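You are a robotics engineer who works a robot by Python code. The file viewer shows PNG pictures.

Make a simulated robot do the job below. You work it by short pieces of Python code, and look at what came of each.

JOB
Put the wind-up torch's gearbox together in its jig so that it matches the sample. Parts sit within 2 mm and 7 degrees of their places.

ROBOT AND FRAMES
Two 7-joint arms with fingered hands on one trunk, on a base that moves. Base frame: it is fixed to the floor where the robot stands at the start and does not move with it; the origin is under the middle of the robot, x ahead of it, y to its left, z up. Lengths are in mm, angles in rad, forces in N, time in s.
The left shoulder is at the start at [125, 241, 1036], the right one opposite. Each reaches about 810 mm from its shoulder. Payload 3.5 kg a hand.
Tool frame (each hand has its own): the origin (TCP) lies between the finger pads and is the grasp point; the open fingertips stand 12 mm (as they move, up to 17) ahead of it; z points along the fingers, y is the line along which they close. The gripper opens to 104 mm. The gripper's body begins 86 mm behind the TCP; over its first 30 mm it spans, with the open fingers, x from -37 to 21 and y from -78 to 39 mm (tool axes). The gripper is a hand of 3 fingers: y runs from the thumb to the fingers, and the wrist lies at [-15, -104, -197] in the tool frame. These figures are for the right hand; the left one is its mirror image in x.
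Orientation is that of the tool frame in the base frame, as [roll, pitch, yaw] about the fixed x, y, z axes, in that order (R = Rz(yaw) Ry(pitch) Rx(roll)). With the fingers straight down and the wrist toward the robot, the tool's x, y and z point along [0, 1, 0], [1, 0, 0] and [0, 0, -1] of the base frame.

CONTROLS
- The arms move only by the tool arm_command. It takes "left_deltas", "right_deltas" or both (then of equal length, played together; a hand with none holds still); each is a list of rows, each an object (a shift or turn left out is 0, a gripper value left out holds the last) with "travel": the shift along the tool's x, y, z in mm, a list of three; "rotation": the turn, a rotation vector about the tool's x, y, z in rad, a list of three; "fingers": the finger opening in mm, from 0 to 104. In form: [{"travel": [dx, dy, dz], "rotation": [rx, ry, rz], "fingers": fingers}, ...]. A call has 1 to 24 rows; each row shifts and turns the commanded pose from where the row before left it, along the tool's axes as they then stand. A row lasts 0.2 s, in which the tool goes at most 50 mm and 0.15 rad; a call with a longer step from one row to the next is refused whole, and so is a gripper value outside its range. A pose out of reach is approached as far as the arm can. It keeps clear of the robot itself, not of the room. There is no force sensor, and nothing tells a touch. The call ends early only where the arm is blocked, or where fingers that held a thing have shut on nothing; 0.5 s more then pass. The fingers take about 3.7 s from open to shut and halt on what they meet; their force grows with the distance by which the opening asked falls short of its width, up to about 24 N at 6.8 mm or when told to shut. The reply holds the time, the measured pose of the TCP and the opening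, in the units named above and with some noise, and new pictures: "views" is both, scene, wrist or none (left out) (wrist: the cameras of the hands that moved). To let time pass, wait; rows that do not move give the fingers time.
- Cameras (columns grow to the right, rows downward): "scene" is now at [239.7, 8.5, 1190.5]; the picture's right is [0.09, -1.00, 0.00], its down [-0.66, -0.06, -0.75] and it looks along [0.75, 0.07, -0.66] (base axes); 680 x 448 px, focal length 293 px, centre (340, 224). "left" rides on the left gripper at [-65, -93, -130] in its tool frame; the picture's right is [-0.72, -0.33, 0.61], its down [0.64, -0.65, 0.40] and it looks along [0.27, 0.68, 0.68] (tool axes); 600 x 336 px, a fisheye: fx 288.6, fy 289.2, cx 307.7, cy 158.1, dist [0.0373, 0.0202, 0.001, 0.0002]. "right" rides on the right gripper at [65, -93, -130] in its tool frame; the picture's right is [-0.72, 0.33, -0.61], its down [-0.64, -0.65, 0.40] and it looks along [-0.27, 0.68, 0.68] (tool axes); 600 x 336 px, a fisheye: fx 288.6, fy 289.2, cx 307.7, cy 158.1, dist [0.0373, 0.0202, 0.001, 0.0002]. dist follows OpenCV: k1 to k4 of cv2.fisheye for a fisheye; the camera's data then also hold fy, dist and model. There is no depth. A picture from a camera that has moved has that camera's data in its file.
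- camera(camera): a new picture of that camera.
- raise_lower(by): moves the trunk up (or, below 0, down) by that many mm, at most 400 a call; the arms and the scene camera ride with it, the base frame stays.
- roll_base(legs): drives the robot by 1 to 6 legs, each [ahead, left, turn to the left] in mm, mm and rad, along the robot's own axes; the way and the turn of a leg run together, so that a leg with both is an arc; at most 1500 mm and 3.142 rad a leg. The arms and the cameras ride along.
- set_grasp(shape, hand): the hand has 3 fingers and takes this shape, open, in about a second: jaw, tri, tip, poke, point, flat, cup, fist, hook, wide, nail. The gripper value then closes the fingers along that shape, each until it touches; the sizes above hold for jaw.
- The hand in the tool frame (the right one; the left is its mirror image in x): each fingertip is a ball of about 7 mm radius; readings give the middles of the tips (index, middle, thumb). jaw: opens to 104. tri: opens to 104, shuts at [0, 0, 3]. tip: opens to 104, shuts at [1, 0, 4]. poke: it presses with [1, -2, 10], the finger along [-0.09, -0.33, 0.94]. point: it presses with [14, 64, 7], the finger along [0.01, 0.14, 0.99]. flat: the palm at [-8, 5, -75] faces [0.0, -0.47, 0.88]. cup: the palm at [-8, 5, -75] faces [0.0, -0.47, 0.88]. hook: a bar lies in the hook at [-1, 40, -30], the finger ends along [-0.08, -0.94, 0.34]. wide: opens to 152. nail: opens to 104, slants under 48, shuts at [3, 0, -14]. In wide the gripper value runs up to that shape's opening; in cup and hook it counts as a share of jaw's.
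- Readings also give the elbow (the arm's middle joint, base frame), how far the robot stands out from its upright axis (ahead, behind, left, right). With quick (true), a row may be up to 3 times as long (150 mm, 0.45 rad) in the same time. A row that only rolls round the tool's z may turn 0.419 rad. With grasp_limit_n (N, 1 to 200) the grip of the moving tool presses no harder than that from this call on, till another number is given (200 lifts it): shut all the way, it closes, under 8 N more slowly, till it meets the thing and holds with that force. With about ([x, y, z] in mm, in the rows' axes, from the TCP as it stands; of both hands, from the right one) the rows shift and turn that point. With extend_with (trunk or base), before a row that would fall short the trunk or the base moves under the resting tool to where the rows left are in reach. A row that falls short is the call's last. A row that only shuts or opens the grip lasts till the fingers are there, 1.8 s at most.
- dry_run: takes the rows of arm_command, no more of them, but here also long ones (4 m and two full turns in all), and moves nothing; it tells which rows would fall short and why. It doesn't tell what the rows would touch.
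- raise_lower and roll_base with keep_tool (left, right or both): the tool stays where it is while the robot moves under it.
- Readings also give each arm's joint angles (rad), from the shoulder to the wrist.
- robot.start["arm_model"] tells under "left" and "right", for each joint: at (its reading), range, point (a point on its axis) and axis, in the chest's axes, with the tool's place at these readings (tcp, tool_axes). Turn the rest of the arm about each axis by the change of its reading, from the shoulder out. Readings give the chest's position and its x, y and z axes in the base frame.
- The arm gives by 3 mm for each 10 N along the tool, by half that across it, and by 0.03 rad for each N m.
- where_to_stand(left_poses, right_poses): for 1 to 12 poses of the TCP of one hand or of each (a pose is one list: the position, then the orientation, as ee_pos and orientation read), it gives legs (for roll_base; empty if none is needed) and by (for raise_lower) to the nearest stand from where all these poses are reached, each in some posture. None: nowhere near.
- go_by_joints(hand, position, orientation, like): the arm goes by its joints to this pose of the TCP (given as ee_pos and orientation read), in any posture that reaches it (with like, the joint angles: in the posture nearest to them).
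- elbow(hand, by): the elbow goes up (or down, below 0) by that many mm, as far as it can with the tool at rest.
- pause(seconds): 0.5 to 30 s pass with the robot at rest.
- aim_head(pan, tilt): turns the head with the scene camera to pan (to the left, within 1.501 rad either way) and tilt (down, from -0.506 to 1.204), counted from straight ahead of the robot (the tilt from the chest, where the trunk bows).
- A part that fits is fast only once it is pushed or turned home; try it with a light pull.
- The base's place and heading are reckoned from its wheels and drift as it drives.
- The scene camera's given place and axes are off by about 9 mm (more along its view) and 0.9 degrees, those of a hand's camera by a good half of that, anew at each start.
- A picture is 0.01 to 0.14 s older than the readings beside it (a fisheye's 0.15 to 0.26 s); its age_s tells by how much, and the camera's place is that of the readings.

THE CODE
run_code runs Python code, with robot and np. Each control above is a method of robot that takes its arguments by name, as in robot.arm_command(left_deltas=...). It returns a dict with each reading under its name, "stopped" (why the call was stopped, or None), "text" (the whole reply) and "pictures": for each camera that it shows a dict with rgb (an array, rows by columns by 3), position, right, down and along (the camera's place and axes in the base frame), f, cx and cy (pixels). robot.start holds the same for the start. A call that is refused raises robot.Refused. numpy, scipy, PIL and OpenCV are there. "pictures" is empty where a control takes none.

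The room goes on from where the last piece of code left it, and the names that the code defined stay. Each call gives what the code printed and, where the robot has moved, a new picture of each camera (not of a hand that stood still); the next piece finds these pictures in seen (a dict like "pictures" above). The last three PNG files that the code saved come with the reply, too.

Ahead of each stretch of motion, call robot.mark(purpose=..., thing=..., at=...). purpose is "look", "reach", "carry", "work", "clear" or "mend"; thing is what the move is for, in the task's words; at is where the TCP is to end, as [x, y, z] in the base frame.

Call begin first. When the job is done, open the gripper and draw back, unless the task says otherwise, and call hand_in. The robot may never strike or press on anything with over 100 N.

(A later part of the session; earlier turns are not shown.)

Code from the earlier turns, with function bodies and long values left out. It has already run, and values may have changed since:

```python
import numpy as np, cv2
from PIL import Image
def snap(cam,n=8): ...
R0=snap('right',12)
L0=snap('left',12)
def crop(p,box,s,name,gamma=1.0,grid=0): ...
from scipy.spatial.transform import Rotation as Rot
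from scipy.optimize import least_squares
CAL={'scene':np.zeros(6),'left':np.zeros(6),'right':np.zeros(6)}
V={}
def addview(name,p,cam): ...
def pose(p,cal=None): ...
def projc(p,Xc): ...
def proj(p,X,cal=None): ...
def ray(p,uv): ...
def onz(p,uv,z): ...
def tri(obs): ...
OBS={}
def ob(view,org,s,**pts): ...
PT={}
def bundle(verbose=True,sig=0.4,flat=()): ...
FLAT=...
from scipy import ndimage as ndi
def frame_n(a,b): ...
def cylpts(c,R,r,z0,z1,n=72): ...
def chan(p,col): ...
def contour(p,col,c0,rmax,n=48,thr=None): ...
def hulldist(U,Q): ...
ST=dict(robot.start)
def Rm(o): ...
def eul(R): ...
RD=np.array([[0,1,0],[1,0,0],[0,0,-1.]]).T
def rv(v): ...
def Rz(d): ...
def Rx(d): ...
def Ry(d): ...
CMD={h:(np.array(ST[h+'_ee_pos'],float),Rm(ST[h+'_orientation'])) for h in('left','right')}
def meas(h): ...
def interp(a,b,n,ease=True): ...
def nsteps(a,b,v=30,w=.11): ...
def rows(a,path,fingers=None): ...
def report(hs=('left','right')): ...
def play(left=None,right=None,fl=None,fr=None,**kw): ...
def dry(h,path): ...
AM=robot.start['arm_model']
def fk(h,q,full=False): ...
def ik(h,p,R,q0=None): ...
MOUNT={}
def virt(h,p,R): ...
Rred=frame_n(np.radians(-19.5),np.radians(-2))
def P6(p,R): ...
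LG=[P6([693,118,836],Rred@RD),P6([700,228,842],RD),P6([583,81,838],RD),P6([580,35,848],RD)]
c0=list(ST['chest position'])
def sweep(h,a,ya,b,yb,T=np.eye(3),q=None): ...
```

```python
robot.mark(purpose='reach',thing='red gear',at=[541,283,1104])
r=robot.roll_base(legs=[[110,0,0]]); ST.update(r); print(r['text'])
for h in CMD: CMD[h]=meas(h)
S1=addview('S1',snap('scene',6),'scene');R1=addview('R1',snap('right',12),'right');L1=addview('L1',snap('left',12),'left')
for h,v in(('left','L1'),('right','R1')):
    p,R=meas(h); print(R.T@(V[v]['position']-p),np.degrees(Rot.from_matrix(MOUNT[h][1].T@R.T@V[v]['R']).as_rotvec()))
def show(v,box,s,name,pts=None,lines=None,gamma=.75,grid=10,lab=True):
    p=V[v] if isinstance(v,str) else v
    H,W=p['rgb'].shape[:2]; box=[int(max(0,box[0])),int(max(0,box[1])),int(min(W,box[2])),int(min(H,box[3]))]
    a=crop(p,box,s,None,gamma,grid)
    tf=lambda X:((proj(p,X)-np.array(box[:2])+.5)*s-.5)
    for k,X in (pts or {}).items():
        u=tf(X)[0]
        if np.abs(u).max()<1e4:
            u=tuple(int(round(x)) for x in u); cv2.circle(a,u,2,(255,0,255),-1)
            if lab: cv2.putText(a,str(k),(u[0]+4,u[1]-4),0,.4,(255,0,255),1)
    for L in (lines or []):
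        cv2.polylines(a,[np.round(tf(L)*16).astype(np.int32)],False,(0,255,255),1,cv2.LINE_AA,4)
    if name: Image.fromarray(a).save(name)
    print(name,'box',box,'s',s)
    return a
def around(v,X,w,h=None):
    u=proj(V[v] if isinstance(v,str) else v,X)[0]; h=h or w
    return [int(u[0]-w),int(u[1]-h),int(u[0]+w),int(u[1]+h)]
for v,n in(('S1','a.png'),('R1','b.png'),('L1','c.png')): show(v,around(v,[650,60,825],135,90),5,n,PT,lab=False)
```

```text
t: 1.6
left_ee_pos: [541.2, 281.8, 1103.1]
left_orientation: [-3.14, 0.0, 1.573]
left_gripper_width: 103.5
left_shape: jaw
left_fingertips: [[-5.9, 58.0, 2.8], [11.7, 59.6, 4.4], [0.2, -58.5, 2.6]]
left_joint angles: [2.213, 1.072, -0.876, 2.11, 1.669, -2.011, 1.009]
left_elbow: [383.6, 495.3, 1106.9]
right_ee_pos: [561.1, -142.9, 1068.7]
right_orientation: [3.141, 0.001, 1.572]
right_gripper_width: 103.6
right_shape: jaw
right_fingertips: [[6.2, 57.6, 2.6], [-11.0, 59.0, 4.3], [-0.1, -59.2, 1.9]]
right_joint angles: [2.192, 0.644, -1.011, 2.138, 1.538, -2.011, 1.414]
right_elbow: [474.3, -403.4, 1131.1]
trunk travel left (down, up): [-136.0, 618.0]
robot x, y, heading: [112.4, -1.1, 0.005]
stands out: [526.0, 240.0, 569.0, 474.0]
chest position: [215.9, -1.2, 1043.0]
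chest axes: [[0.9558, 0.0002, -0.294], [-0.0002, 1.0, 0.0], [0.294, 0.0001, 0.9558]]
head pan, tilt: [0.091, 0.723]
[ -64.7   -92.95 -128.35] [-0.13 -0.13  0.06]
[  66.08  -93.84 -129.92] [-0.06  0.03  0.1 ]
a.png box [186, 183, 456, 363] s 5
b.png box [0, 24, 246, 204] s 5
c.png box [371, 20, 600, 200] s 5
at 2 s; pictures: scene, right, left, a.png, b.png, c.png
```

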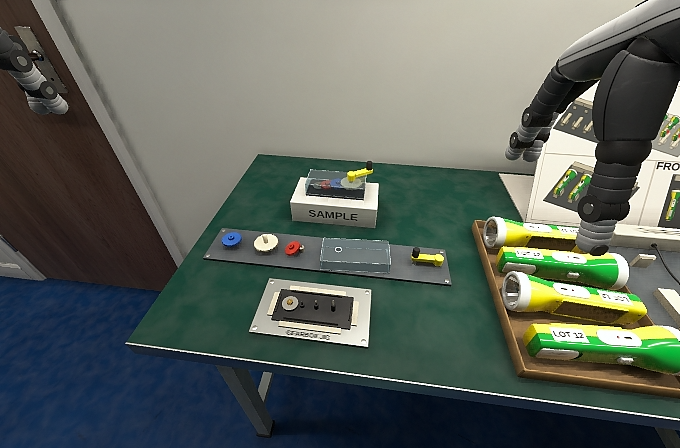

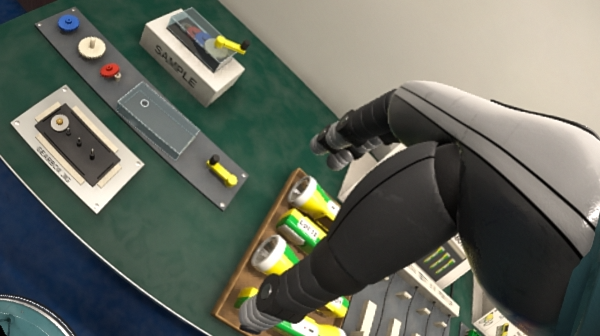

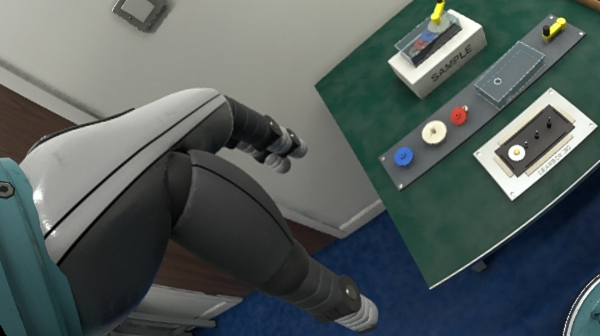

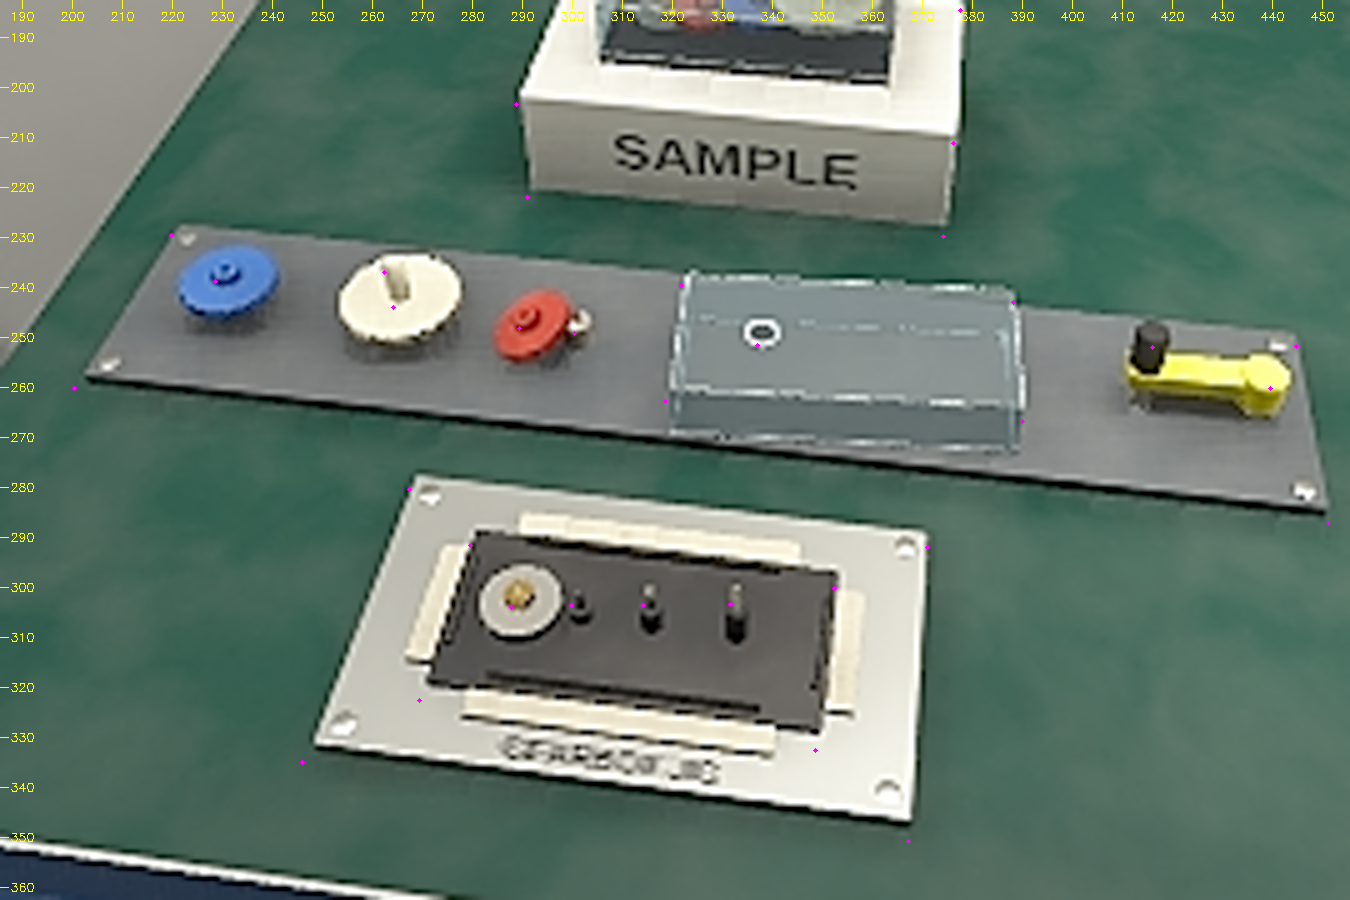

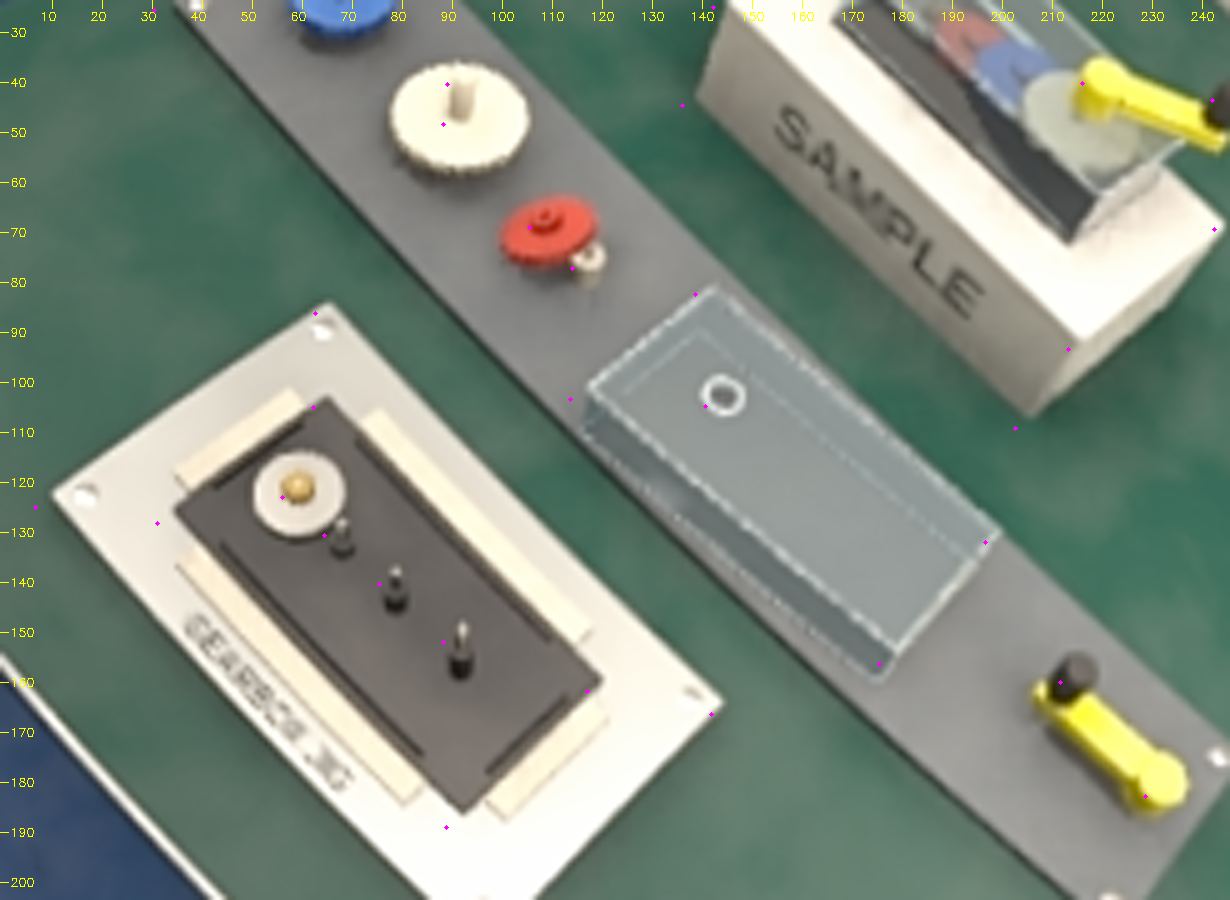

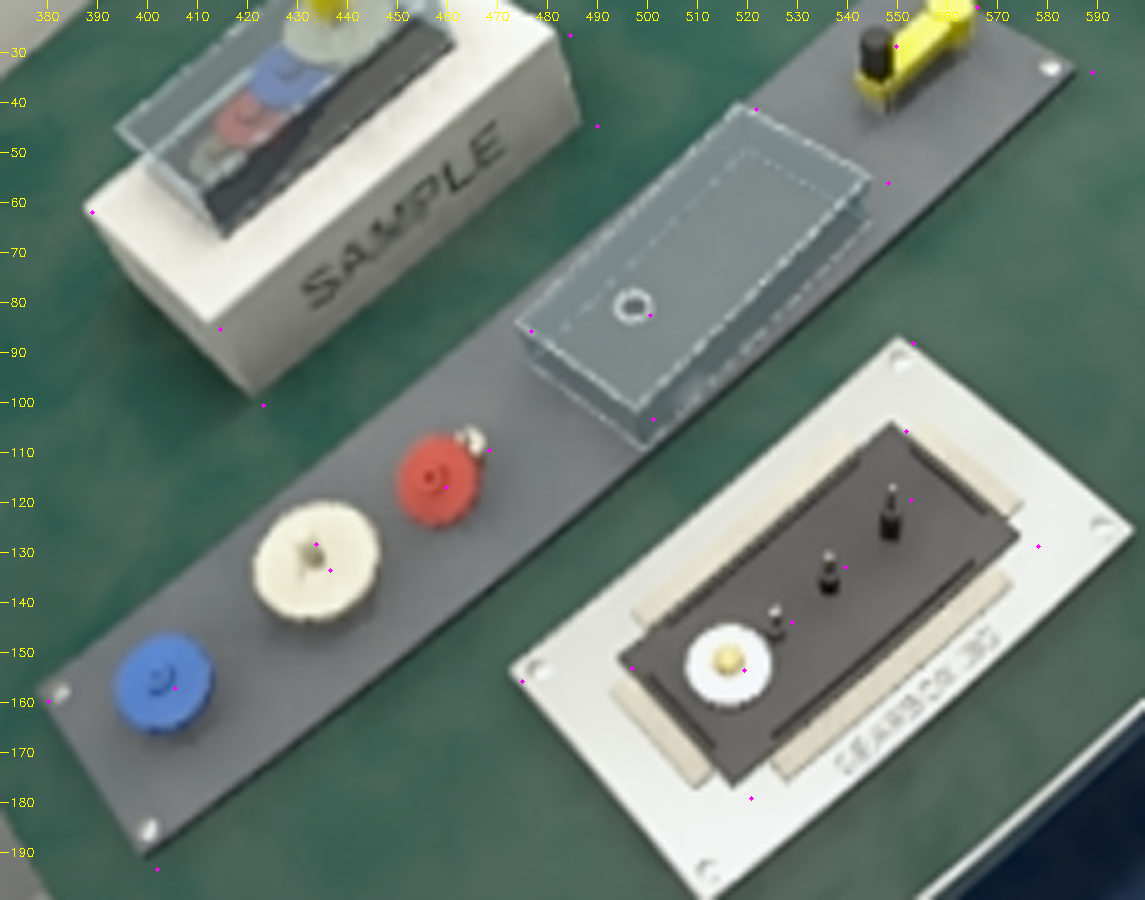

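```python
ob('S1',(186,183),5,JFL=(416,475),JNL=(314,744),JFR=(928,533),JNR=(911,821),BFL=(476,530),BNL=(427,680),BFR=(839,572),BNR=(820,730),P1=(579,591),P2=(649,590),P3=(736,590),M=(518,592),hole=(761,332),CFL=(688,272),CNL=(672,388),CNR=(1024,406),CFR=(1015,289),TFL=(180,224),TNL=(85,374),TFR=(1296,333),TNR=(1328,507),Wtop=(392,260),Wc=(400,296),Btop=(224,270),Rtop=(525,315),peg=(580,320),knob=(1152,333),hub=(1269,373),SNL=(520,94),SNR=(954,133),SNLb=(531,188),SNRb=(947,226))
ob('R1',(0,24),5,JFL=(329,302),JNL=(52,494),JFR=(725,702),BFL=(327,396),BNL=(174,510),BFR=(602,680),BNR=(463,814),P1=(342,523),P2=(396,571),P3=(462,629),M=(298,485),hole=(723,395),CFL=(711,286),CNL=(588,387),CNR=(896,652),CFR=(1000,532),Wtop=(463,74),Wc=(459,115),Rtop=(545,216),peg=(589,257),knob=(1078,670),hub=(1161,779),SNR=(1083,339),SNLb=(696,97),SNRb=(1031,418))
ob('L1',(371,20),5,JFL=(508,670),JFR=(898,336),JNR=(1135,529),BFL=(617,657),BNL=(733,787),BFR=(891,422),BNR=(1020,536),P1=(775,610),P2=(829,556),P3=(892,490),M=(728,659),hole=(633,306),CFL=(515,323),CNL=(636,410),CNR=(870,176),CFR=(739,104),TFL=(36,691),TNL=(144,855),TNR=(1074,66),Wc=(316,560),Btop=(160,678),Rtop=(431,477),peg=(472,440),knob=(877,40),SNL=(206,321),SFL=(83,206),SNLb=(251,396),SNRb=(582,120))
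PT0=dict(PT)
def bundle2(sig=.4):
    names=[k for k in OBS if len(OBS[k])>=2]; cams=['scene','left','right']
    x0=np.r_[np.concatenate([CAL[c] for c in cams]),0,0,0,np.concatenate([PT0[k] for k in names])]
    byv={}
    for i,k in enumerate(names):
        for v,uv in OBS[k].items(): byv.setdefault(v,[]).append((i,uv))
    def f(x):
        cal={c:x[6*i:6*i+6] for i,c in enumerate(cams)}; X=x[21:].reshape(-1,3); r=[]
        for v in('S0','R0','L0'):
            t=V[v]['position']; V[v]['d']=np.r_[rv([0,0,x[20]])@t-t+[x[18],x[19],0],0,0,x[20]]
        for v,l in byv.items():
            r.append(((proj(V[v],X[[i for i,_ in l]],cal)-np.array([u for _,u in l]))/sig).ravel())
        for c in cams: r.append(cal[c]/((1 if c=='scene' else .55)*np.array([5,5,7,.009,.009,.009])))
        for g in FLAT:
            z=np.array([X[names.index(k),2] for k in g]); r.append((z-z.mean())/.2)
        return np.concatenate(r)
    s=least_squares(f,x0,x_scale='jac'); f(s.x)
    for i,c in enumerate(cams): CAL[c]=s.x[6*i:6*i+6]
    for i,k in enumerate(names):
        PT[k]=s.x[21+3*i:24+3*i]; print(k,PT[k],max(round(float(np.linalg.norm(proj(V[v],PT[k])[0]-uv)),1) for v,uv in OBS[k].items()))
    print({c:(CAL[c][:3],np.degrees(CAL[c][3:])) for c in cams},s.x[18:21],s.cost)
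bundle2()
views=['S0','R0','L0','S1','R1','L1']
c0=PT['Rtop']-[0,1,4]
C={v:contour(V[v],'red',proj(V[v],c0)[0],13,thr=45) for v in views}
s=least_squares(lambda x:np.concatenate([hulldist(proj(V[v],cylpts(x[:3],frame_n(x[3],x[4]),x[5],-1.5,1.5)),C[v]) for v in views]),np.r_[c0,-.3,0,15],loss='soft_l1',f_scale=.3)
print(s.x,np.degrees(s.x[3:5])); RED=s.x
print(V['L1']['position'],V['R1']['position'],V['S1']['position'])
Rred=frame_n(*RED[3:5])
for P,R in(([595,135,915],frame_n(*RED[3:5]*.3)@RD),([620,150,920],frame_n(*RED[3:5]*.6)@RD),(RED[:3]+Rred[:,2]*45,Rred@RD)):
    v=virt('left',P,R); print(P,v['position'],{k:proj(v,PT[k])[0].round() for k in['JFL','JNL','JFR','JNR','P1','P3','Wtop','Btop','Rtop','hole','hub','Shub']})
```

```text
JFL [643.02 146.08 810.25] 0.2
JNL [548.23 149.86 810.25] 0.3
Wtop [709.64 167.73 842.73] 0.5
Rtop [705.96 121.66 823.24] 0.6
peg [707.07 102.56 821.47] 0.3
Wc [710.76 168.16 824.07] 0.3
JFR [635.75 -22.28 810.22] 0.3
JNR [541.1  -18.01 810.27] 0.4
BFL [620.75 119.97 814.08] 0.3
BNL [567.77 121.83 814.03] 0.5
BNR [562.75   8.29 814.05] 0.3
BFR [615.49   5.86 814.06] 0.4
P1 [592.5   81.23 829.05] 0.4
P2 [591.81  59.99 833.16] 0.3
P3 [590.36  34.84 839.52] 0.6
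M [593.32  99.65 824.14] 0.3
hole [695.06  36.73 834.62] 0.2
CFL [721.08  65.84 834.5 ] 0.5
CNL [667.41  64.03 834.49] 0.3
CNR [669.85 -50.91 834.48] 0.3
CFR [724.02 -49.92 834.46] 0.5
knob [698.74 -93.64 842.84] 0.6
hub [ 695.22 -133.91  831.15] 0.3
TNR [ 658.16 -151.29  809.4 ] 0.4
TFR [ 736.76 -155.48  809.41] 0.3
SNL [795.73 139.41 852.23] 0.3
SNR [788.05 -28.16 852.22] 0.5
SFR [877.96 -31.7  852.25] 0.4
SNRb [788.41 -28.85 804.74] 0.3
SNLb [796.41 140.07 804.16] 0.2
Sknob [851.49  -8.26 914.06] 0.2
Shub [830.39  25.22 900.82] 0.0
TFL [755.46 270.9  809.38] 0.4
TNL [675.95 273.37 809.4 ] 0.3
Btop [712.51 232.21 829.23] 0.4
SFL [884.79 135.98 852.24] 0.2
{'scene': (array([ 0.09, -5.91, -2.63]), array([-0.07,  0.63, -0.17])), 'left': (array([-0.61,  0.18, -1.75]), array([-0.62, -0.61,  0.08])), 'right': (array([-1.38,  1.39,  2.35]), array([-0.47,  0.51, -0.05]))} [ 3.38 -0.15  0.  ] 45.75429634197889
[706.84 119.58 818.2   -0.34  -0.05  15.26] [-19.6   -2.64]
[ 448.6  216.9 1231.6] [ 467.1  -76.8 1198.5] [ 349.8    8.  1190.6]
[595, 135, 915] [ 500.26   83.31 1046.95] {'JFL': array([346., 215.]), 'JNL': array([386., 305.]), 'JFR': array([489., 115.]), 'JNR': array([562., 190.]), 'P1': array([425., 210.]), 'P3': array([472., 171.]), 'Wtop': array([290., 168.]), 'Btop': array([255., 204.]), 'Rtop': array([335., 153.]), 'hole': array([401., 103.]), 'hub': array([518.,  14.]), 'Shub': array([326.,   8.])}
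[620, 150, 920] [ 523.42  112.03 1055.23] {'JFL': array([362., 236.]), 'JNL': array([406., 332.]), 'JFR': array([511., 144.]), 'JNR': array([581., 220.]), 'P1': array([451., 236.]), 'P3': array([500., 199.]), 'Wtop': array([305., 183.]), 'Btop': array([262., 218.]), 'Rtop': array([353., 170.]), 'hole': array([425., 124.]), 'hub': array([540.,  46.]), 'Shub': array([351.,  20.])}
[704.81 134.67 860.55] [605.71 115.37 997.9 ] {'JFL': array([355., 329.]), 'JNL': array([412., 479.]), 'JFR': array([572., 206.]), 'JNR': array([663., 323.]), 'P1': array([497., 351.]), 'P3': array([576., 300.]), 'Wtop': array([276., 240.]), 'Btop': array([210., 278.]), 'Rtop': array([348., 227.]), 'hole': array([461., 170.]), 'hub': array([600.,  78.]), 'Shub': array([364.,  13.])}
at 2 s; pictures: none, as the robot has not moved
```

```python
tgt=(np.array([602.,135,900]),frame_n(*RED[3:5]*.3)@RD)
robot.mark(purpose='reach',thing='red gear',at=[707,120,828])
n=nsteps(CMD['left'],tgt,28)
r=play(left=interp(CMD['left'],tgt,n),fl=np.linspace(98,50,n))
LOG={}
def take(name,cam,n=12):
    p=addview(name,snap(cam,n),cam); p['st']={k:ST[k] for k in ST if k not in('pictures','arm_model','text')}
    if cam!='scene':
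        q,R=meas(cam); p['cmd']=CMD[cam]
        print(name,p['position'],'in tool',R.T@(p['position']-q),np.degrees(Rot.from_matrix(MOUNT[cam][1].T@R.T@p['R']).as_rotvec()),'in cmd',CMD[cam][1].T@(p['position']-CMD[cam][0]))
    return p
take('L2','left');take('S2','scene',4);take('R2','right')
print(V['S2']['position'])
show('L2',[240,90,600,336],4,'a.png',PT,lab=False)
```

```text
left [600.3 134.8 898.7] err [-1.7 -0.2 -1.3] [0.15 0.19 0.03] w 44.7 [[-6.7, 27.4, 3.8], [10.3, 30.9, 1.8], [0.5, -27.5, 2.8]] q [1.885, 0.833, -1.354, 2.367, 1.086, -1.597, 1.522]
t 4.1 stopped None chest [217.7, -1.9, 1041.6] [112.8, -1.1, 0.005]
L2 [ 505.6   84.3 1033. ] in tool [ -63.64  -93.34 -129.59] [-0.02 -0.02 -0.02] in cmd [ -64.12  -94.59 -128.42]
R2 [ 467.6  -76.6 1198.5] in tool [  66.18  -93.78 -129.82] [-0.08  0.07  0.13] in cmd [  66.28  -93.34 -129.92]
[ 350.5    8.1 1190.2]
a.png box [240, 90, 600, 336] s 4
at 4 s; pictures: scene, left, a.png
```

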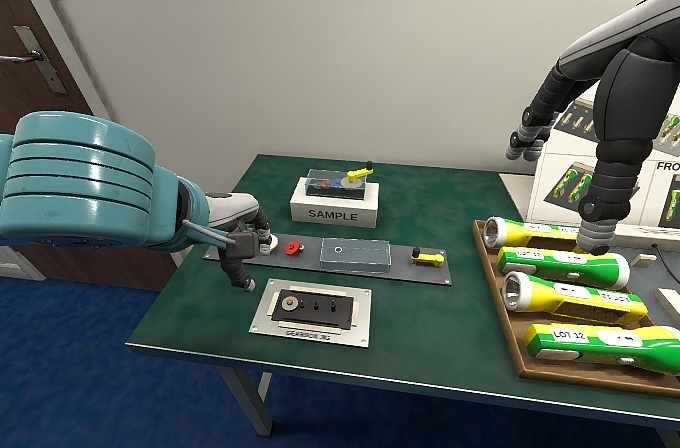

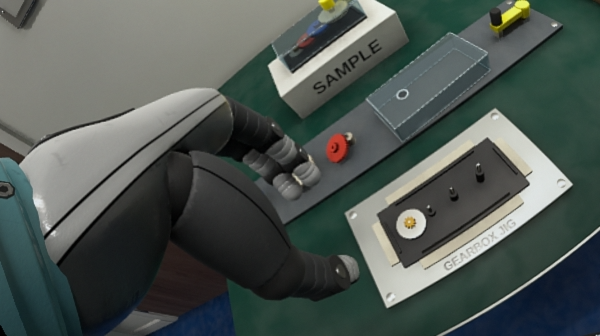

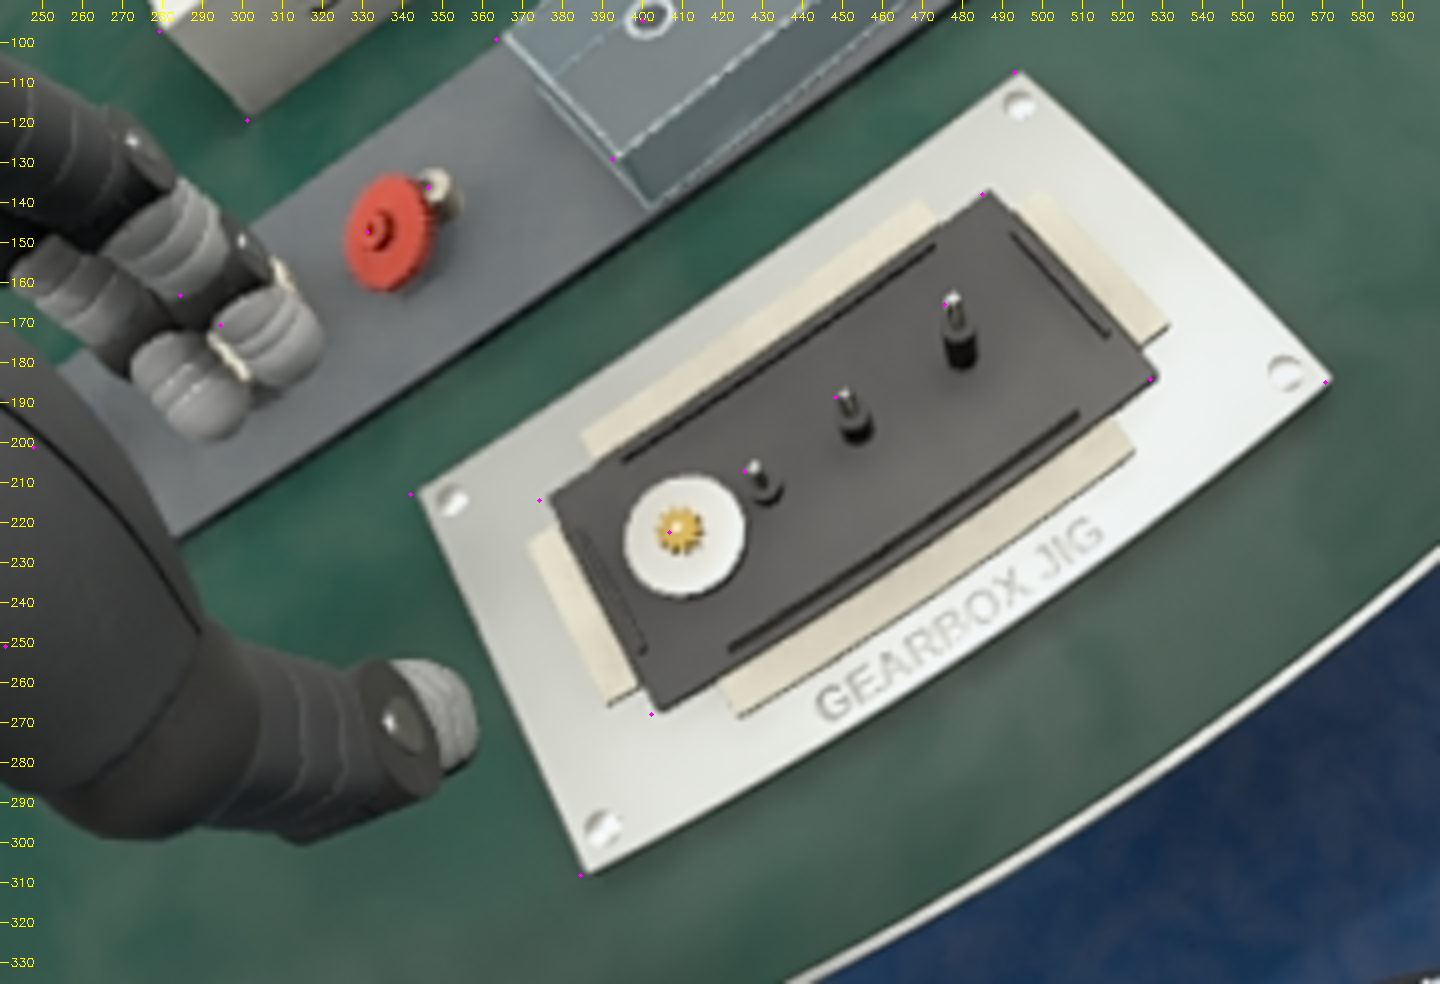

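```python
show('L2',[385,145,505,255],10,'a.png',gamma=.6)
show('L2',[260,0,500,170],6,'b.png',gamma=.7)
show('L2',[310,120,370,170],18,'c.png',gamma=.7)
```

```text
a.png box [385, 145, 505, 255] s 10
b.png box [260, 0, 500, 170] s 6
c.png box [310, 120, 370, 170] s 18
at 4 s; pictures: a.png, b.png, c.png
```

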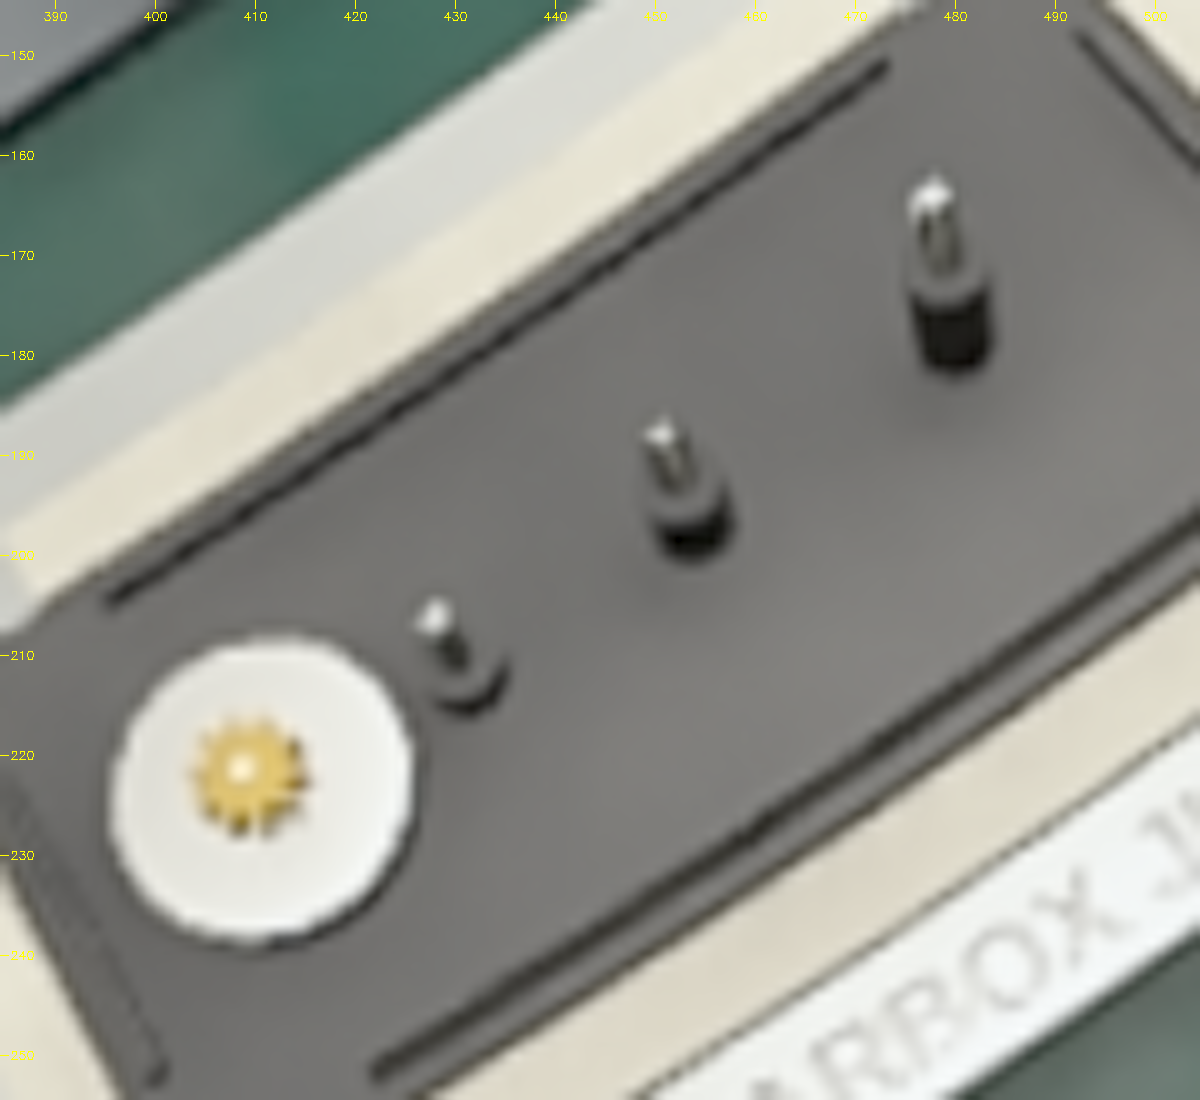

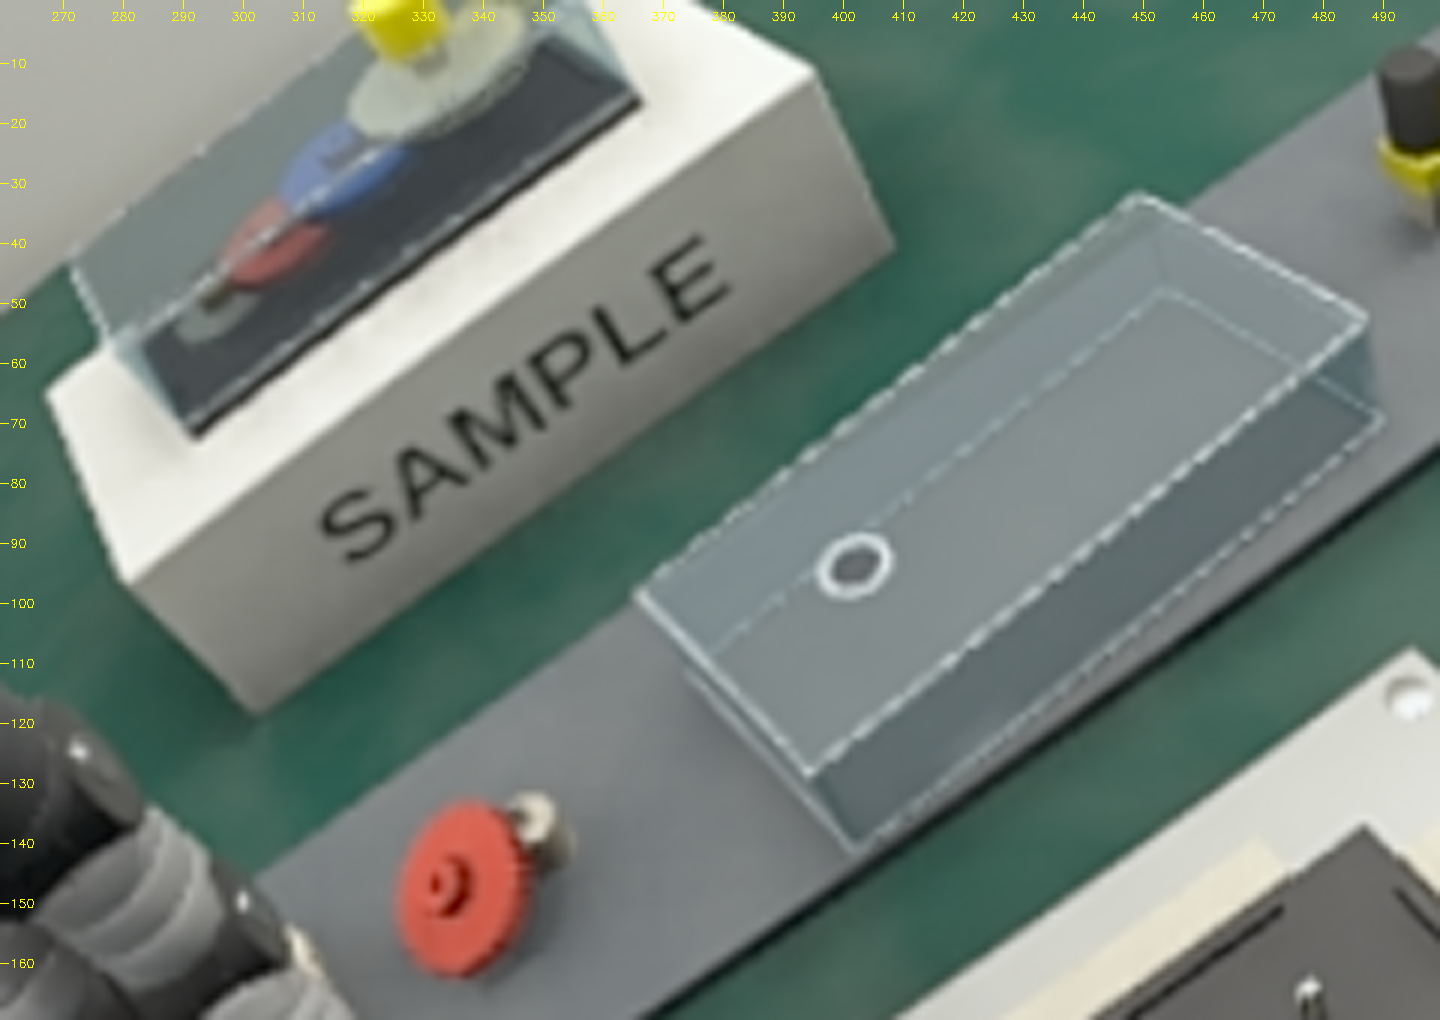

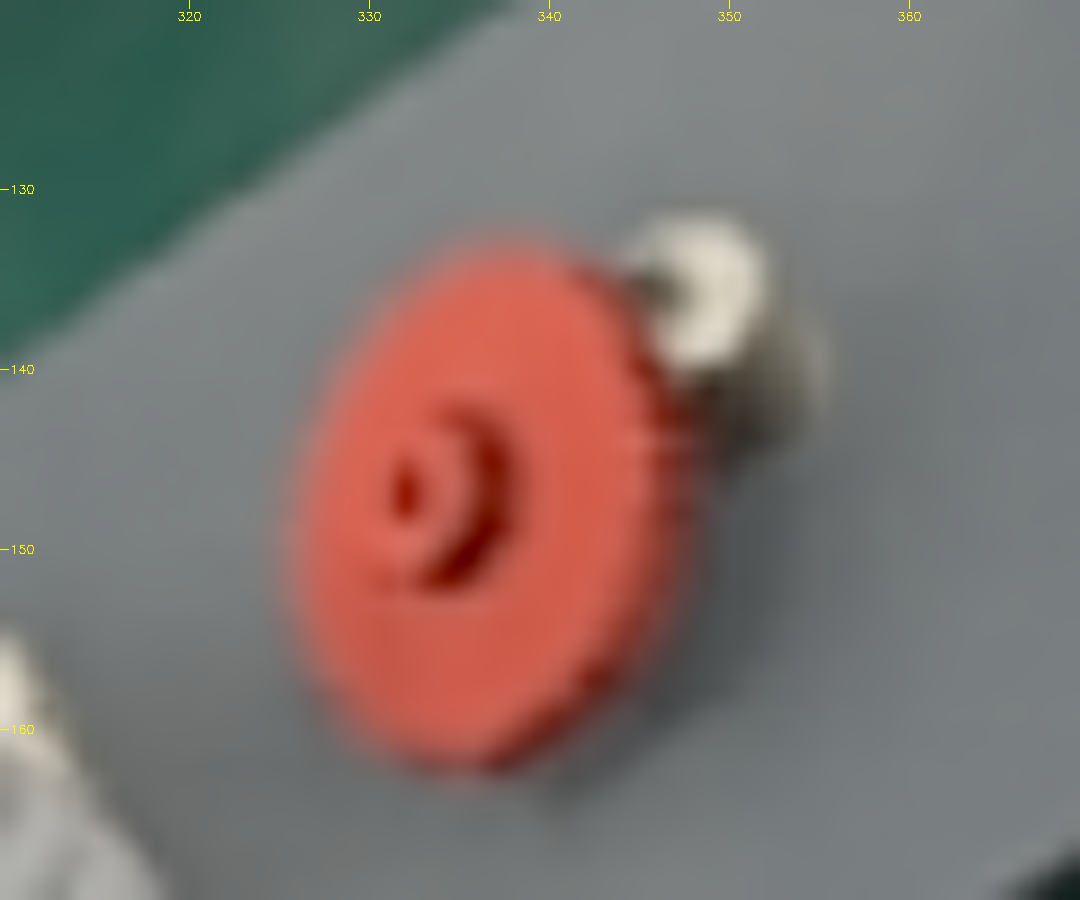

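```python
ob('L2',(240,90),4,JFL=(417,492),JNL=(586,874),JFR=(1019,71),JNR=(1334,379),BFL=(547,496),BNL=(660,711),BFR=(989,189),BNR=(1159,374))
ob('L2',(385,145),10,P1=(434,615),P2=(660,433),P3=(931,194),M=(243,768))
ob('L2',(260,0),6,CFL=(636,594),CNL=(808,775),CNR=(1366,317),CFR=(1139,195),hole=(854,566),SNL=(129,585),SFL=(45,393),SNR=(816,70),SNLb=(255,714),SNRb=(897,246),knob=(1410,63))
ob('L2',(310,120),18,Rtop=(412,496),peg=(690,290))
bundle2()
G=dict(jx=592,jy=64,jyaw=-2.5,jz=811,jw=47.4,jl=84.2,bz=815,bw=26.5,bl=56.8,mx=0,my=35.7,mz=817,mr=12,
       tx=706.6,ty=59.4,tyaw=-2.45,tz=810,tw=39.6,tl=213,sx=836.6,sy=54,syaw=-2.5,sz=853,sw=44.8,sl=83.9,
       cx=695.5,cy=7.3,cyaw=1.35,cz=835,cw=26.8,cl=57.6,hx=0,hy=29.4,hr=4.9,eL=0,eR=0,eS=0)
def ctr(ks): return np.mean([PT[k] for k in ks],0)
for pre,ks in(('j',FLAT[0]),('t',FLAT[2]),('s',FLAT[3]),('c',FLAT[4])):
    G[pre+'x'],G[pre+'y'],G[pre+'z']=ctr(ks)
G['bz']=ctr(FLAT[1])[2];G['mz']=G['bz']+2
def loc(g,pre,P):
    P=np.atleast_2d(np.array(P,float)); return P@Rz(g[pre+'yaw']).T+[g[pre+'x'],g[pre+'y'],0]
SIDES={'N':(-1,0),'F':(1,0),'L':(0,1),'R':(0,-1)}
def rectedge(g,pre,w,l,z,side,s):
    a,b=SIDES[side]; s=np.asarray(s)
    P=np.c_[np.full(len(s),a*w) if a else s*w,np.full(len(s),b*l) if b else s*l,np.full(len(s),z)]
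    return loc(g,pre,P),np.tile(Rz(g[pre+'yaw'])@[a,b,0],(len(s),1))
def circ(g,pre,x,y,z,r,s):
    t=np.asarray(s)*np.pi; N=np.c_[np.cos(t),np.sin(t),0*t]
    return loc(g,pre,N*r+[x,y,z]),N@Rz(g[pre+'yaw']).T
def curve(g,name,s):
    k,sd=name[0],name[1:]
    if k=='j': return rectedge(g,'j',g['jw'],g['jl'],g['jz'],sd,s)
    if k=='b': return rectedge(g,'j',g['bw'],g['bl'],g['bz'],sd,s)
    if k=='t': return rectedge(g,'t',g['tw'],g['tl'],g['tz'],sd,s)
    if k=='s': return rectedge(g,'s',g['sw'],g['sl'],g['sz'],sd,s)
    if k=='c': return rectedge(g,'c',g['cw'],g['cl'],g['cz'],sd,s)
    if k=='m': return circ(g,'j',g['mx'],g['my'],g['mz'],g['mr'],s)
    if k=='h': return circ(g,'c',g['hx'],g['hy'],g['cz'],g['hr'],s)
CURVES={**{'j'+s:(24 if s in'NF' else 14) for s in SIDES},**{'b'+s:(18 if s in'NF' else 9) for s in SIDES},**{'t'+s:(44 if s in'NF' else 9) for s in SIDES},
        'sN':22,'sL':9,'sR':9,**{'c'+s:(16 if s in'NF' else 8) for s in SIDES},'m':20,'h':10}
def edgefind(I,u,n,mode,rad,tang=1.5,minc=8):
    # mode +1: brighter inside (falls along n), -1: darker inside, 0: bright ridge
    H,W=I.shape
    if not(5<u[0]<W-6 and 5<u[1]<H-6): return None
    r=np.arange(-rad-2.5,rad+2.51,.25); t=np.array([-n[1],n[0]]); tt=np.linspace(-tang,tang,5)
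    q=u+r[:,None,None]*n+tt[None,:,None]*t
    v=ndi.map_coordinates(I,[q[...,1],q[...,0]],order=1,mode='nearest').mean(1)
    d=-mode*ndi.gaussian_filter1d(v,2.2,order=1)*4 if mode else -ndi.gaussian_filter1d(v,2.8,order=2)*16
    ok=np.where(np.abs(r)<=rad)[0]; i=ok[np.argmax(d[ok])]
    if i in(ok[0],ok[-1]) or d[i]<minc: return None
    o=.5*(d[i-1]-d[i+1])/(d[i-1]-2*d[i]+d[i+1])
    return u+n*(r[i]+o*.25)
def imgnormals(p,P,N,up=np.array([0,0,1.])):
    U=proj(p,P); T=proj(p,P+.1*np.cross(up,N))-U; T/=np.linalg.norm(T,axis=1)[:,None]
    n=np.c_[T[:,1],-T[:,0]]; n*=np.sign(((proj(p,P+.1*N)-U)*n).sum(1))[:,None]
    return U,n
EDG={}
def masked(p,u):
    return any(cv2.pointPolygonTest(np.array(m,np.float32),(float(u[0]),float(u[1])),False)>=0 for m in p.get('mask',[]))
def measure(v,rad=2.5,skip=''):
    p=V[v]; I=p['rgb'].mean(2); E={}; cpos=pose(p)[1]
    for name,n in CURVES.items():
        if name[0] in skip+p.get('skip','') or name in p.get('skipn',()): continue
        s=np.linspace(-.93,.93,n) if len(name)>1 else np.linspace(-1,1,n,endpoint=False)
        P,N=curve(G,name,s); U,nn=imgnormals(p,P,N); mode={'b':-1,'c':0,'h':0}.get(name[0],1); out=[]
        for si,Pi,Ni,u,ni in zip(s,P,N,U,nn):
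            d=cpos-Pi; side=(d@Ni)/d[2]
            if masked(p,u): continue
            if name[0] in'jtb' and side>.05 and name not in('jN','tN'): continue
            q=edgefind(I,u,ni,mode,rad,tang=1.5 if len(name)>1 else .7,minc=5)
            if q is not None: out.append(np.r_[si,q,ni])
        if len(out)>2: E[name]=np.array(out)
    EDG[v]=E
def vres(v,g,cal=None,split=False):
    p=V[v]; E=EDG[v]
    U=proj(p,np.concatenate([curve(g,k,e[:,0])[0] for k,e in E.items()]),cal); e=np.concatenate(list(E.values()))
    b=np.concatenate([np.full(len(x),{'b':-1,'c':0,'h':0,'t':.5}.get(k[0],1)) for k,x in E.items()])
    r=((e[:,1:3]-U)*e[:,3:5]).sum(1)-b*g['e'+p['cam'][0].upper()]
    if split: return dict(zip(E,np.split(r,np.cumsum([len(x) for x in E.values()])[:-1])))
    return r
def rob(r,c): return np.sign(r)*c*np.sqrt(np.log1p((r/c)**2))
ODO=np.array([3.,0,0]); DV={}
def setd(v,dv,odo):
    d=np.array(dv,float)
    if v in('S0','R0','L0'):
        t=V[v]['position']; d=d+np.r_[rv([0,0,odo[2]])@t-t+[odo[0],odo[1],0],0,0,odo[2]]
    V[v]['d']=d
def ebundle(views,sp=.3,sr=.001,verbose=True):
    global ODO
    gk=list(G); cams=['scene','left','right']; ng=len(gk); g0=dict(G)
    x0=np.r_[[G[k] for k in gk],np.concatenate([CAL[c] for c in cams]),ODO,np.concatenate([DV.get(v,np.zeros(6)) for v in views])]
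    def f(x):
        g=dict(zip(gk,x)); cal={c:x[ng+6*i:ng+6*i+6] for i,c in enumerate(cams)}; odo=x[ng+18:ng+21]; r=[]
        for i,v in enumerate(views):
            dv=x[ng+21+6*i:ng+27+6*i]; setd(v,dv,odo)
            r+= [rob(vres(v,g,cal),.3)/.3,dv/np.r_[[sp]*3,[sr]*3]]
        for c in cams: r.append(cal[c]/((1 if c=='scene' else .55)*np.array([5,5,7,.009,.009,.009])))
        r.append([g['eL']/.2,g['eR']/.2,g['eS']/.2]); r.append((x[:ng]-x0[:ng])/50)
        return np.concatenate(r)
    s=least_squares(f,x0,x_scale='jac',max_nfev=15); f(s.x); x=s.x
    sd=np.sqrt(np.diag(np.linalg.inv(s.jac.T@s.jac)))
    G.update(zip(gk,x))
    for i,c in enumerate(cams): CAL[c]=x[ng+6*i:ng+6*i+6]
    ODO=x[ng+18:ng+21]
    for i,v in enumerate(views): DV[v]=x[ng+21+6*i:ng+27+6*i]
    if verbose:
        print(' '.join(f'{k}={G[k]:.2f}({sd[i]:.2f})' for i,k in enumerate(gk)))
        print({c:(CAL[c][:3],np.degrees(CAL[c][3:])) for c in cams},ODO)
        for v in views: print(v,DV[v][:3],np.degrees(DV[v][3:]),'mad',np.median(np.abs(vres(v,G))).round(2),{k:round(float(np.median(r)),2) for k,r in vres(v,G,split=True).items()})
LMASK=[[(0,130),(215,80),(285,125),(330,170),(365,265),(355,300),(230,340),(0,340)]]
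V['L2']['mask']=LMASK
VIEWS=['S0','R0','L0','S1','R1','L1','L2']
import time;t0=time.time()
for it,rad in enumerate((3,1.5)):
    for v in VIEWS: measure(v,rad)
    ebundle(VIEWS,verbose=it==1)
print(time.time()-t0)
```

```text
JFL [643.88 145.26 809.15] 0.2
JNL [548.68 149.56 809.14] 0.4
Wtop [710.88 166.82 841.84] 0.6
Rtop [707.09 120.66 822.21] 0.7
peg [708.17 101.34 820.5 ] 0.4
Wc [711.94 167.2  823.12] 0.3
JFR [636.3  -23.91 809.1 ] 0.4
JNR [540.91 -19.43 809.2 ] 0.4
BFL [621.45 119.06 813.11] 0.3
BNL [568.18 121.14 813.06] 0.5
BNR [562.88   6.87 813.1 ] 0.4
BFR [616.05   4.28 813.1 ] 0.5
P1 [593.04  80.26 828.04] 0.4
P2 [592.25  58.94 832.15] 0.2
P3 [590.86  33.6  838.64] 0.7
M [593.98  98.81 823.05] 0.3
hole [695.93  35.13 833.73] 0.2
CFL [722.13  64.27 833.52] 0.5
CNL [668.25  62.81 833.5 ] 0.4
CNR [670.78 -52.96 833.51] 0.4
CFR [724.94 -52.08 833.47] 0.4
knob [698.64 -95.85 843.41] 0.7
hub [ 695.63 -136.51  830.59] 0.3
TNR [ 658.29 -153.96  808.79] 0.4
TFR [ 737.24 -158.35  808.8 ] 0.3
SNL [796.51 137.91 851.71] 0.6
SNR [788.8  -30.66 851.78] 0.5
SFR [879.23 -34.23 851.77] 0.4
SNRb [789.07 -31.23 804.42] 0.3
SNLb [797.63 138.52 803.74] 0.4
Sknob [852.68 -10.49 913.93] 0.2
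Shub [831.71  23.22 900.51] 0.0
TFL [756.49 269.92 808.77] 0.4
TNL [676.79 272.71 808.79] 0.3
Btop [713.62 231.46 828.42] 0.4
SFL [886.38 134.46 851.78] 0.2
{'scene': (array([-0.1 , -6.49, -4.51]), array([-0.12,  0.84, -0.13])), 'left': (array([-2.17,  1.51, -1.07]), array([-0.36, -0.38,  0.04])), 'right': (array([0.41, 1.63, 1.23]), array([-0.63,  0.59, -0.02]))} [ 2.8   0.43 -0.  ] 59.55098685559115
jx=593.02(2.27) jy=62.52(1.90) jyaw=-2.54(0.15) jz=809.06(2.42) jw=47.21(0.13) jl=84.03(0.22) bz=812.93(2.43) bw=27.37(0.16) bl=58.23(0.16) mx=-0.08(0.13) my=35.81(0.10) mz=818.62(2.42) mr=11.82(0.08) tx=707.41(2.33) ty=57.57(1.98) tyaw=-2.57(0.15) tz=808.97(2.42) tw=39.48(0.11) tl=213.53(0.48) sx=814.24(34.19) sy=52.81(2.57) syaw=-2.60(0.17) sz=851.95(2.40) sw=22.08(34.26) sl=84.21(0.22) cx=696.99(2.30) cy=5.41(1.92) cyaw=1.40(0.16) cz=833.26(2.40) cw=26.50(0.08) cl=57.51(0.14) hx=0.32(0.12) hy=29.41(0.12) hr=5.17(0.07) eL=0.21(0.05) eR=0.25(0.05) eS=0.18(0.04)
{'scene': (array([ 2.24, -6.79, -3.05]), array([-0.1 ,  0.58, -0.16])), 'left': (array([-1.43,  1.3 ,  0.08]), array([-0.34, -0.44, -0.03])), 'right': (array([-0.39,  2.76,  3.76]), array([-0.35,  0.54,  0.02]))} [ 2.13  0.32 -0.  ]
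S0 [ 0.22 -0.05  0.  ] [-0.02 -0.02  0.01] mad 0.1 {'jN': 0.08, 'jF': 0.03, 'jL': -0.02, 'jR': 0.05, 'bF': 0.01, 'bL': 0.02, 'bR': -0.09, 'tN': 0.01, 'tF': -0.02, 'tL': 0.02, 'tR': 0.06, 'sN': -0.06, 'sL': -0.02, 'sR': -0.02, 'cN': -0.15, 'cF': -0.24, 'cL': -0.1, 'cR': -0.08, 'm': -0.02, 'h': -0.05}
R0 [-0.24 -0.08  0.38] [ 0.01 -0.03 -0.04] mad 0.06 {'jN': 0.03, 'jF': 0.05, 'jL': -0.04, 'bF': -0.07, 'bL': -0.07, 'tN': -0.03, 'tF': 0.04, 'tR': -0.11, 'sN': 0.07, 'sR': -0.02, 'cN': -0.07, 'cF': -0.24, 'cL': 0.0, 'cR': -0.11, 'm': -0.05, 'h': -0.06}
L0 [0.02 0.14 0.05] [0.04 0.   0.04] mad 0.05 {'jN': 0.08, 'jF': 0.04, 'jR': 0.03, 'bF': -0.05, 'bR': -0.08, 'tN': -0.05, 'tF': 0.02, 'tL': -0.04, 'sN': -0.01, 'sL': -0.08, 'sR': -0.04, 'cN': -0.04, 'cF': -0.24, 'cL': -0.03, 'cR': -0.13, 'm': -0.03, 'h': 0.03}
S1 [-0.2   0.05  0.02] [ 0.02  0.02 -0.02] mad 0.1 {'jN': -0.08, 'jF': 0.01, 'jL': -0.03, 'jR': -0.04, 'bF': -0.05, 'bL': 0.06, 'bR': -0.11, 'tN': 0.06, 'tF': -0.04, 'tL': 0.07, 'tR': 0.0, 'sN': 0.01, 'sL': 0.02, 'sR': 0.16, 'cN': -0.09, 'cF': -0.07, 'cL': -0.04, 'cR': 0.01, 'm': 0.01, 'h': -0.02}
R1 [ 0.23  0.06 -0.41] [-0.03  0.02  0.02] mad 0.05 {'jN': 0.02, 'jF': -0.07, 'jL': 0.03, 'bF': 0.02, 'bL': -0.01, 'tN': -0.03, 'tF': -0.02, 'tL': -0.03, 'tR': 0.04, 'sN': -0.01, 'sL': 0.1, 'sR': 0.02, 'cN': 0.01, 'cF': 0.13, 'cL': 0.04, 'cR': 0.13, 'm': -0.03, 'h': 0.06}
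L1 [-0.09 -0.06 -0.13] [-0.03  0.02 -0.07] mad 0.06 {'jN': 0.02, 'jF': -0.07, 'jR': 0.03, 'bF': -0.01, 'bR': 0.11, 'tN': -0.05, 'tF': -0.04, 'tL': 0.02, 'tR': -0.02, 'sN': -0.04, 'sL': -0.07, 'sR': -0.12, 'cN': -0.01, 'cF': 0.11, 'cL': -0.01, 'cR': -0.05, 'm': 0.06, 'h': -0.12}
L2 [ 0.06 -0.05  0.09] [-0.   -0.02  0.05] mad 0.09 {'jN': -0.06, 'jF': 0.03, 'jL': -0.01, 'jR': -0.01, 'bF': 0.13, 'bL': 0.12, 'bR': 0.17, 'tN': 0.2, 'tF': 0.07, 'tR': 0.13, 'sN': 0.05, 'sL': 0.05, 'sR': 0.02, 'cN': 0.13, 'cF': 0.19, 'cL': 0.06, 'cR': 0.07, 'm': 0.08, 'h': 0.07}
10.146182298660278
at 4 s; pictures: none, as the robot has not moved
```

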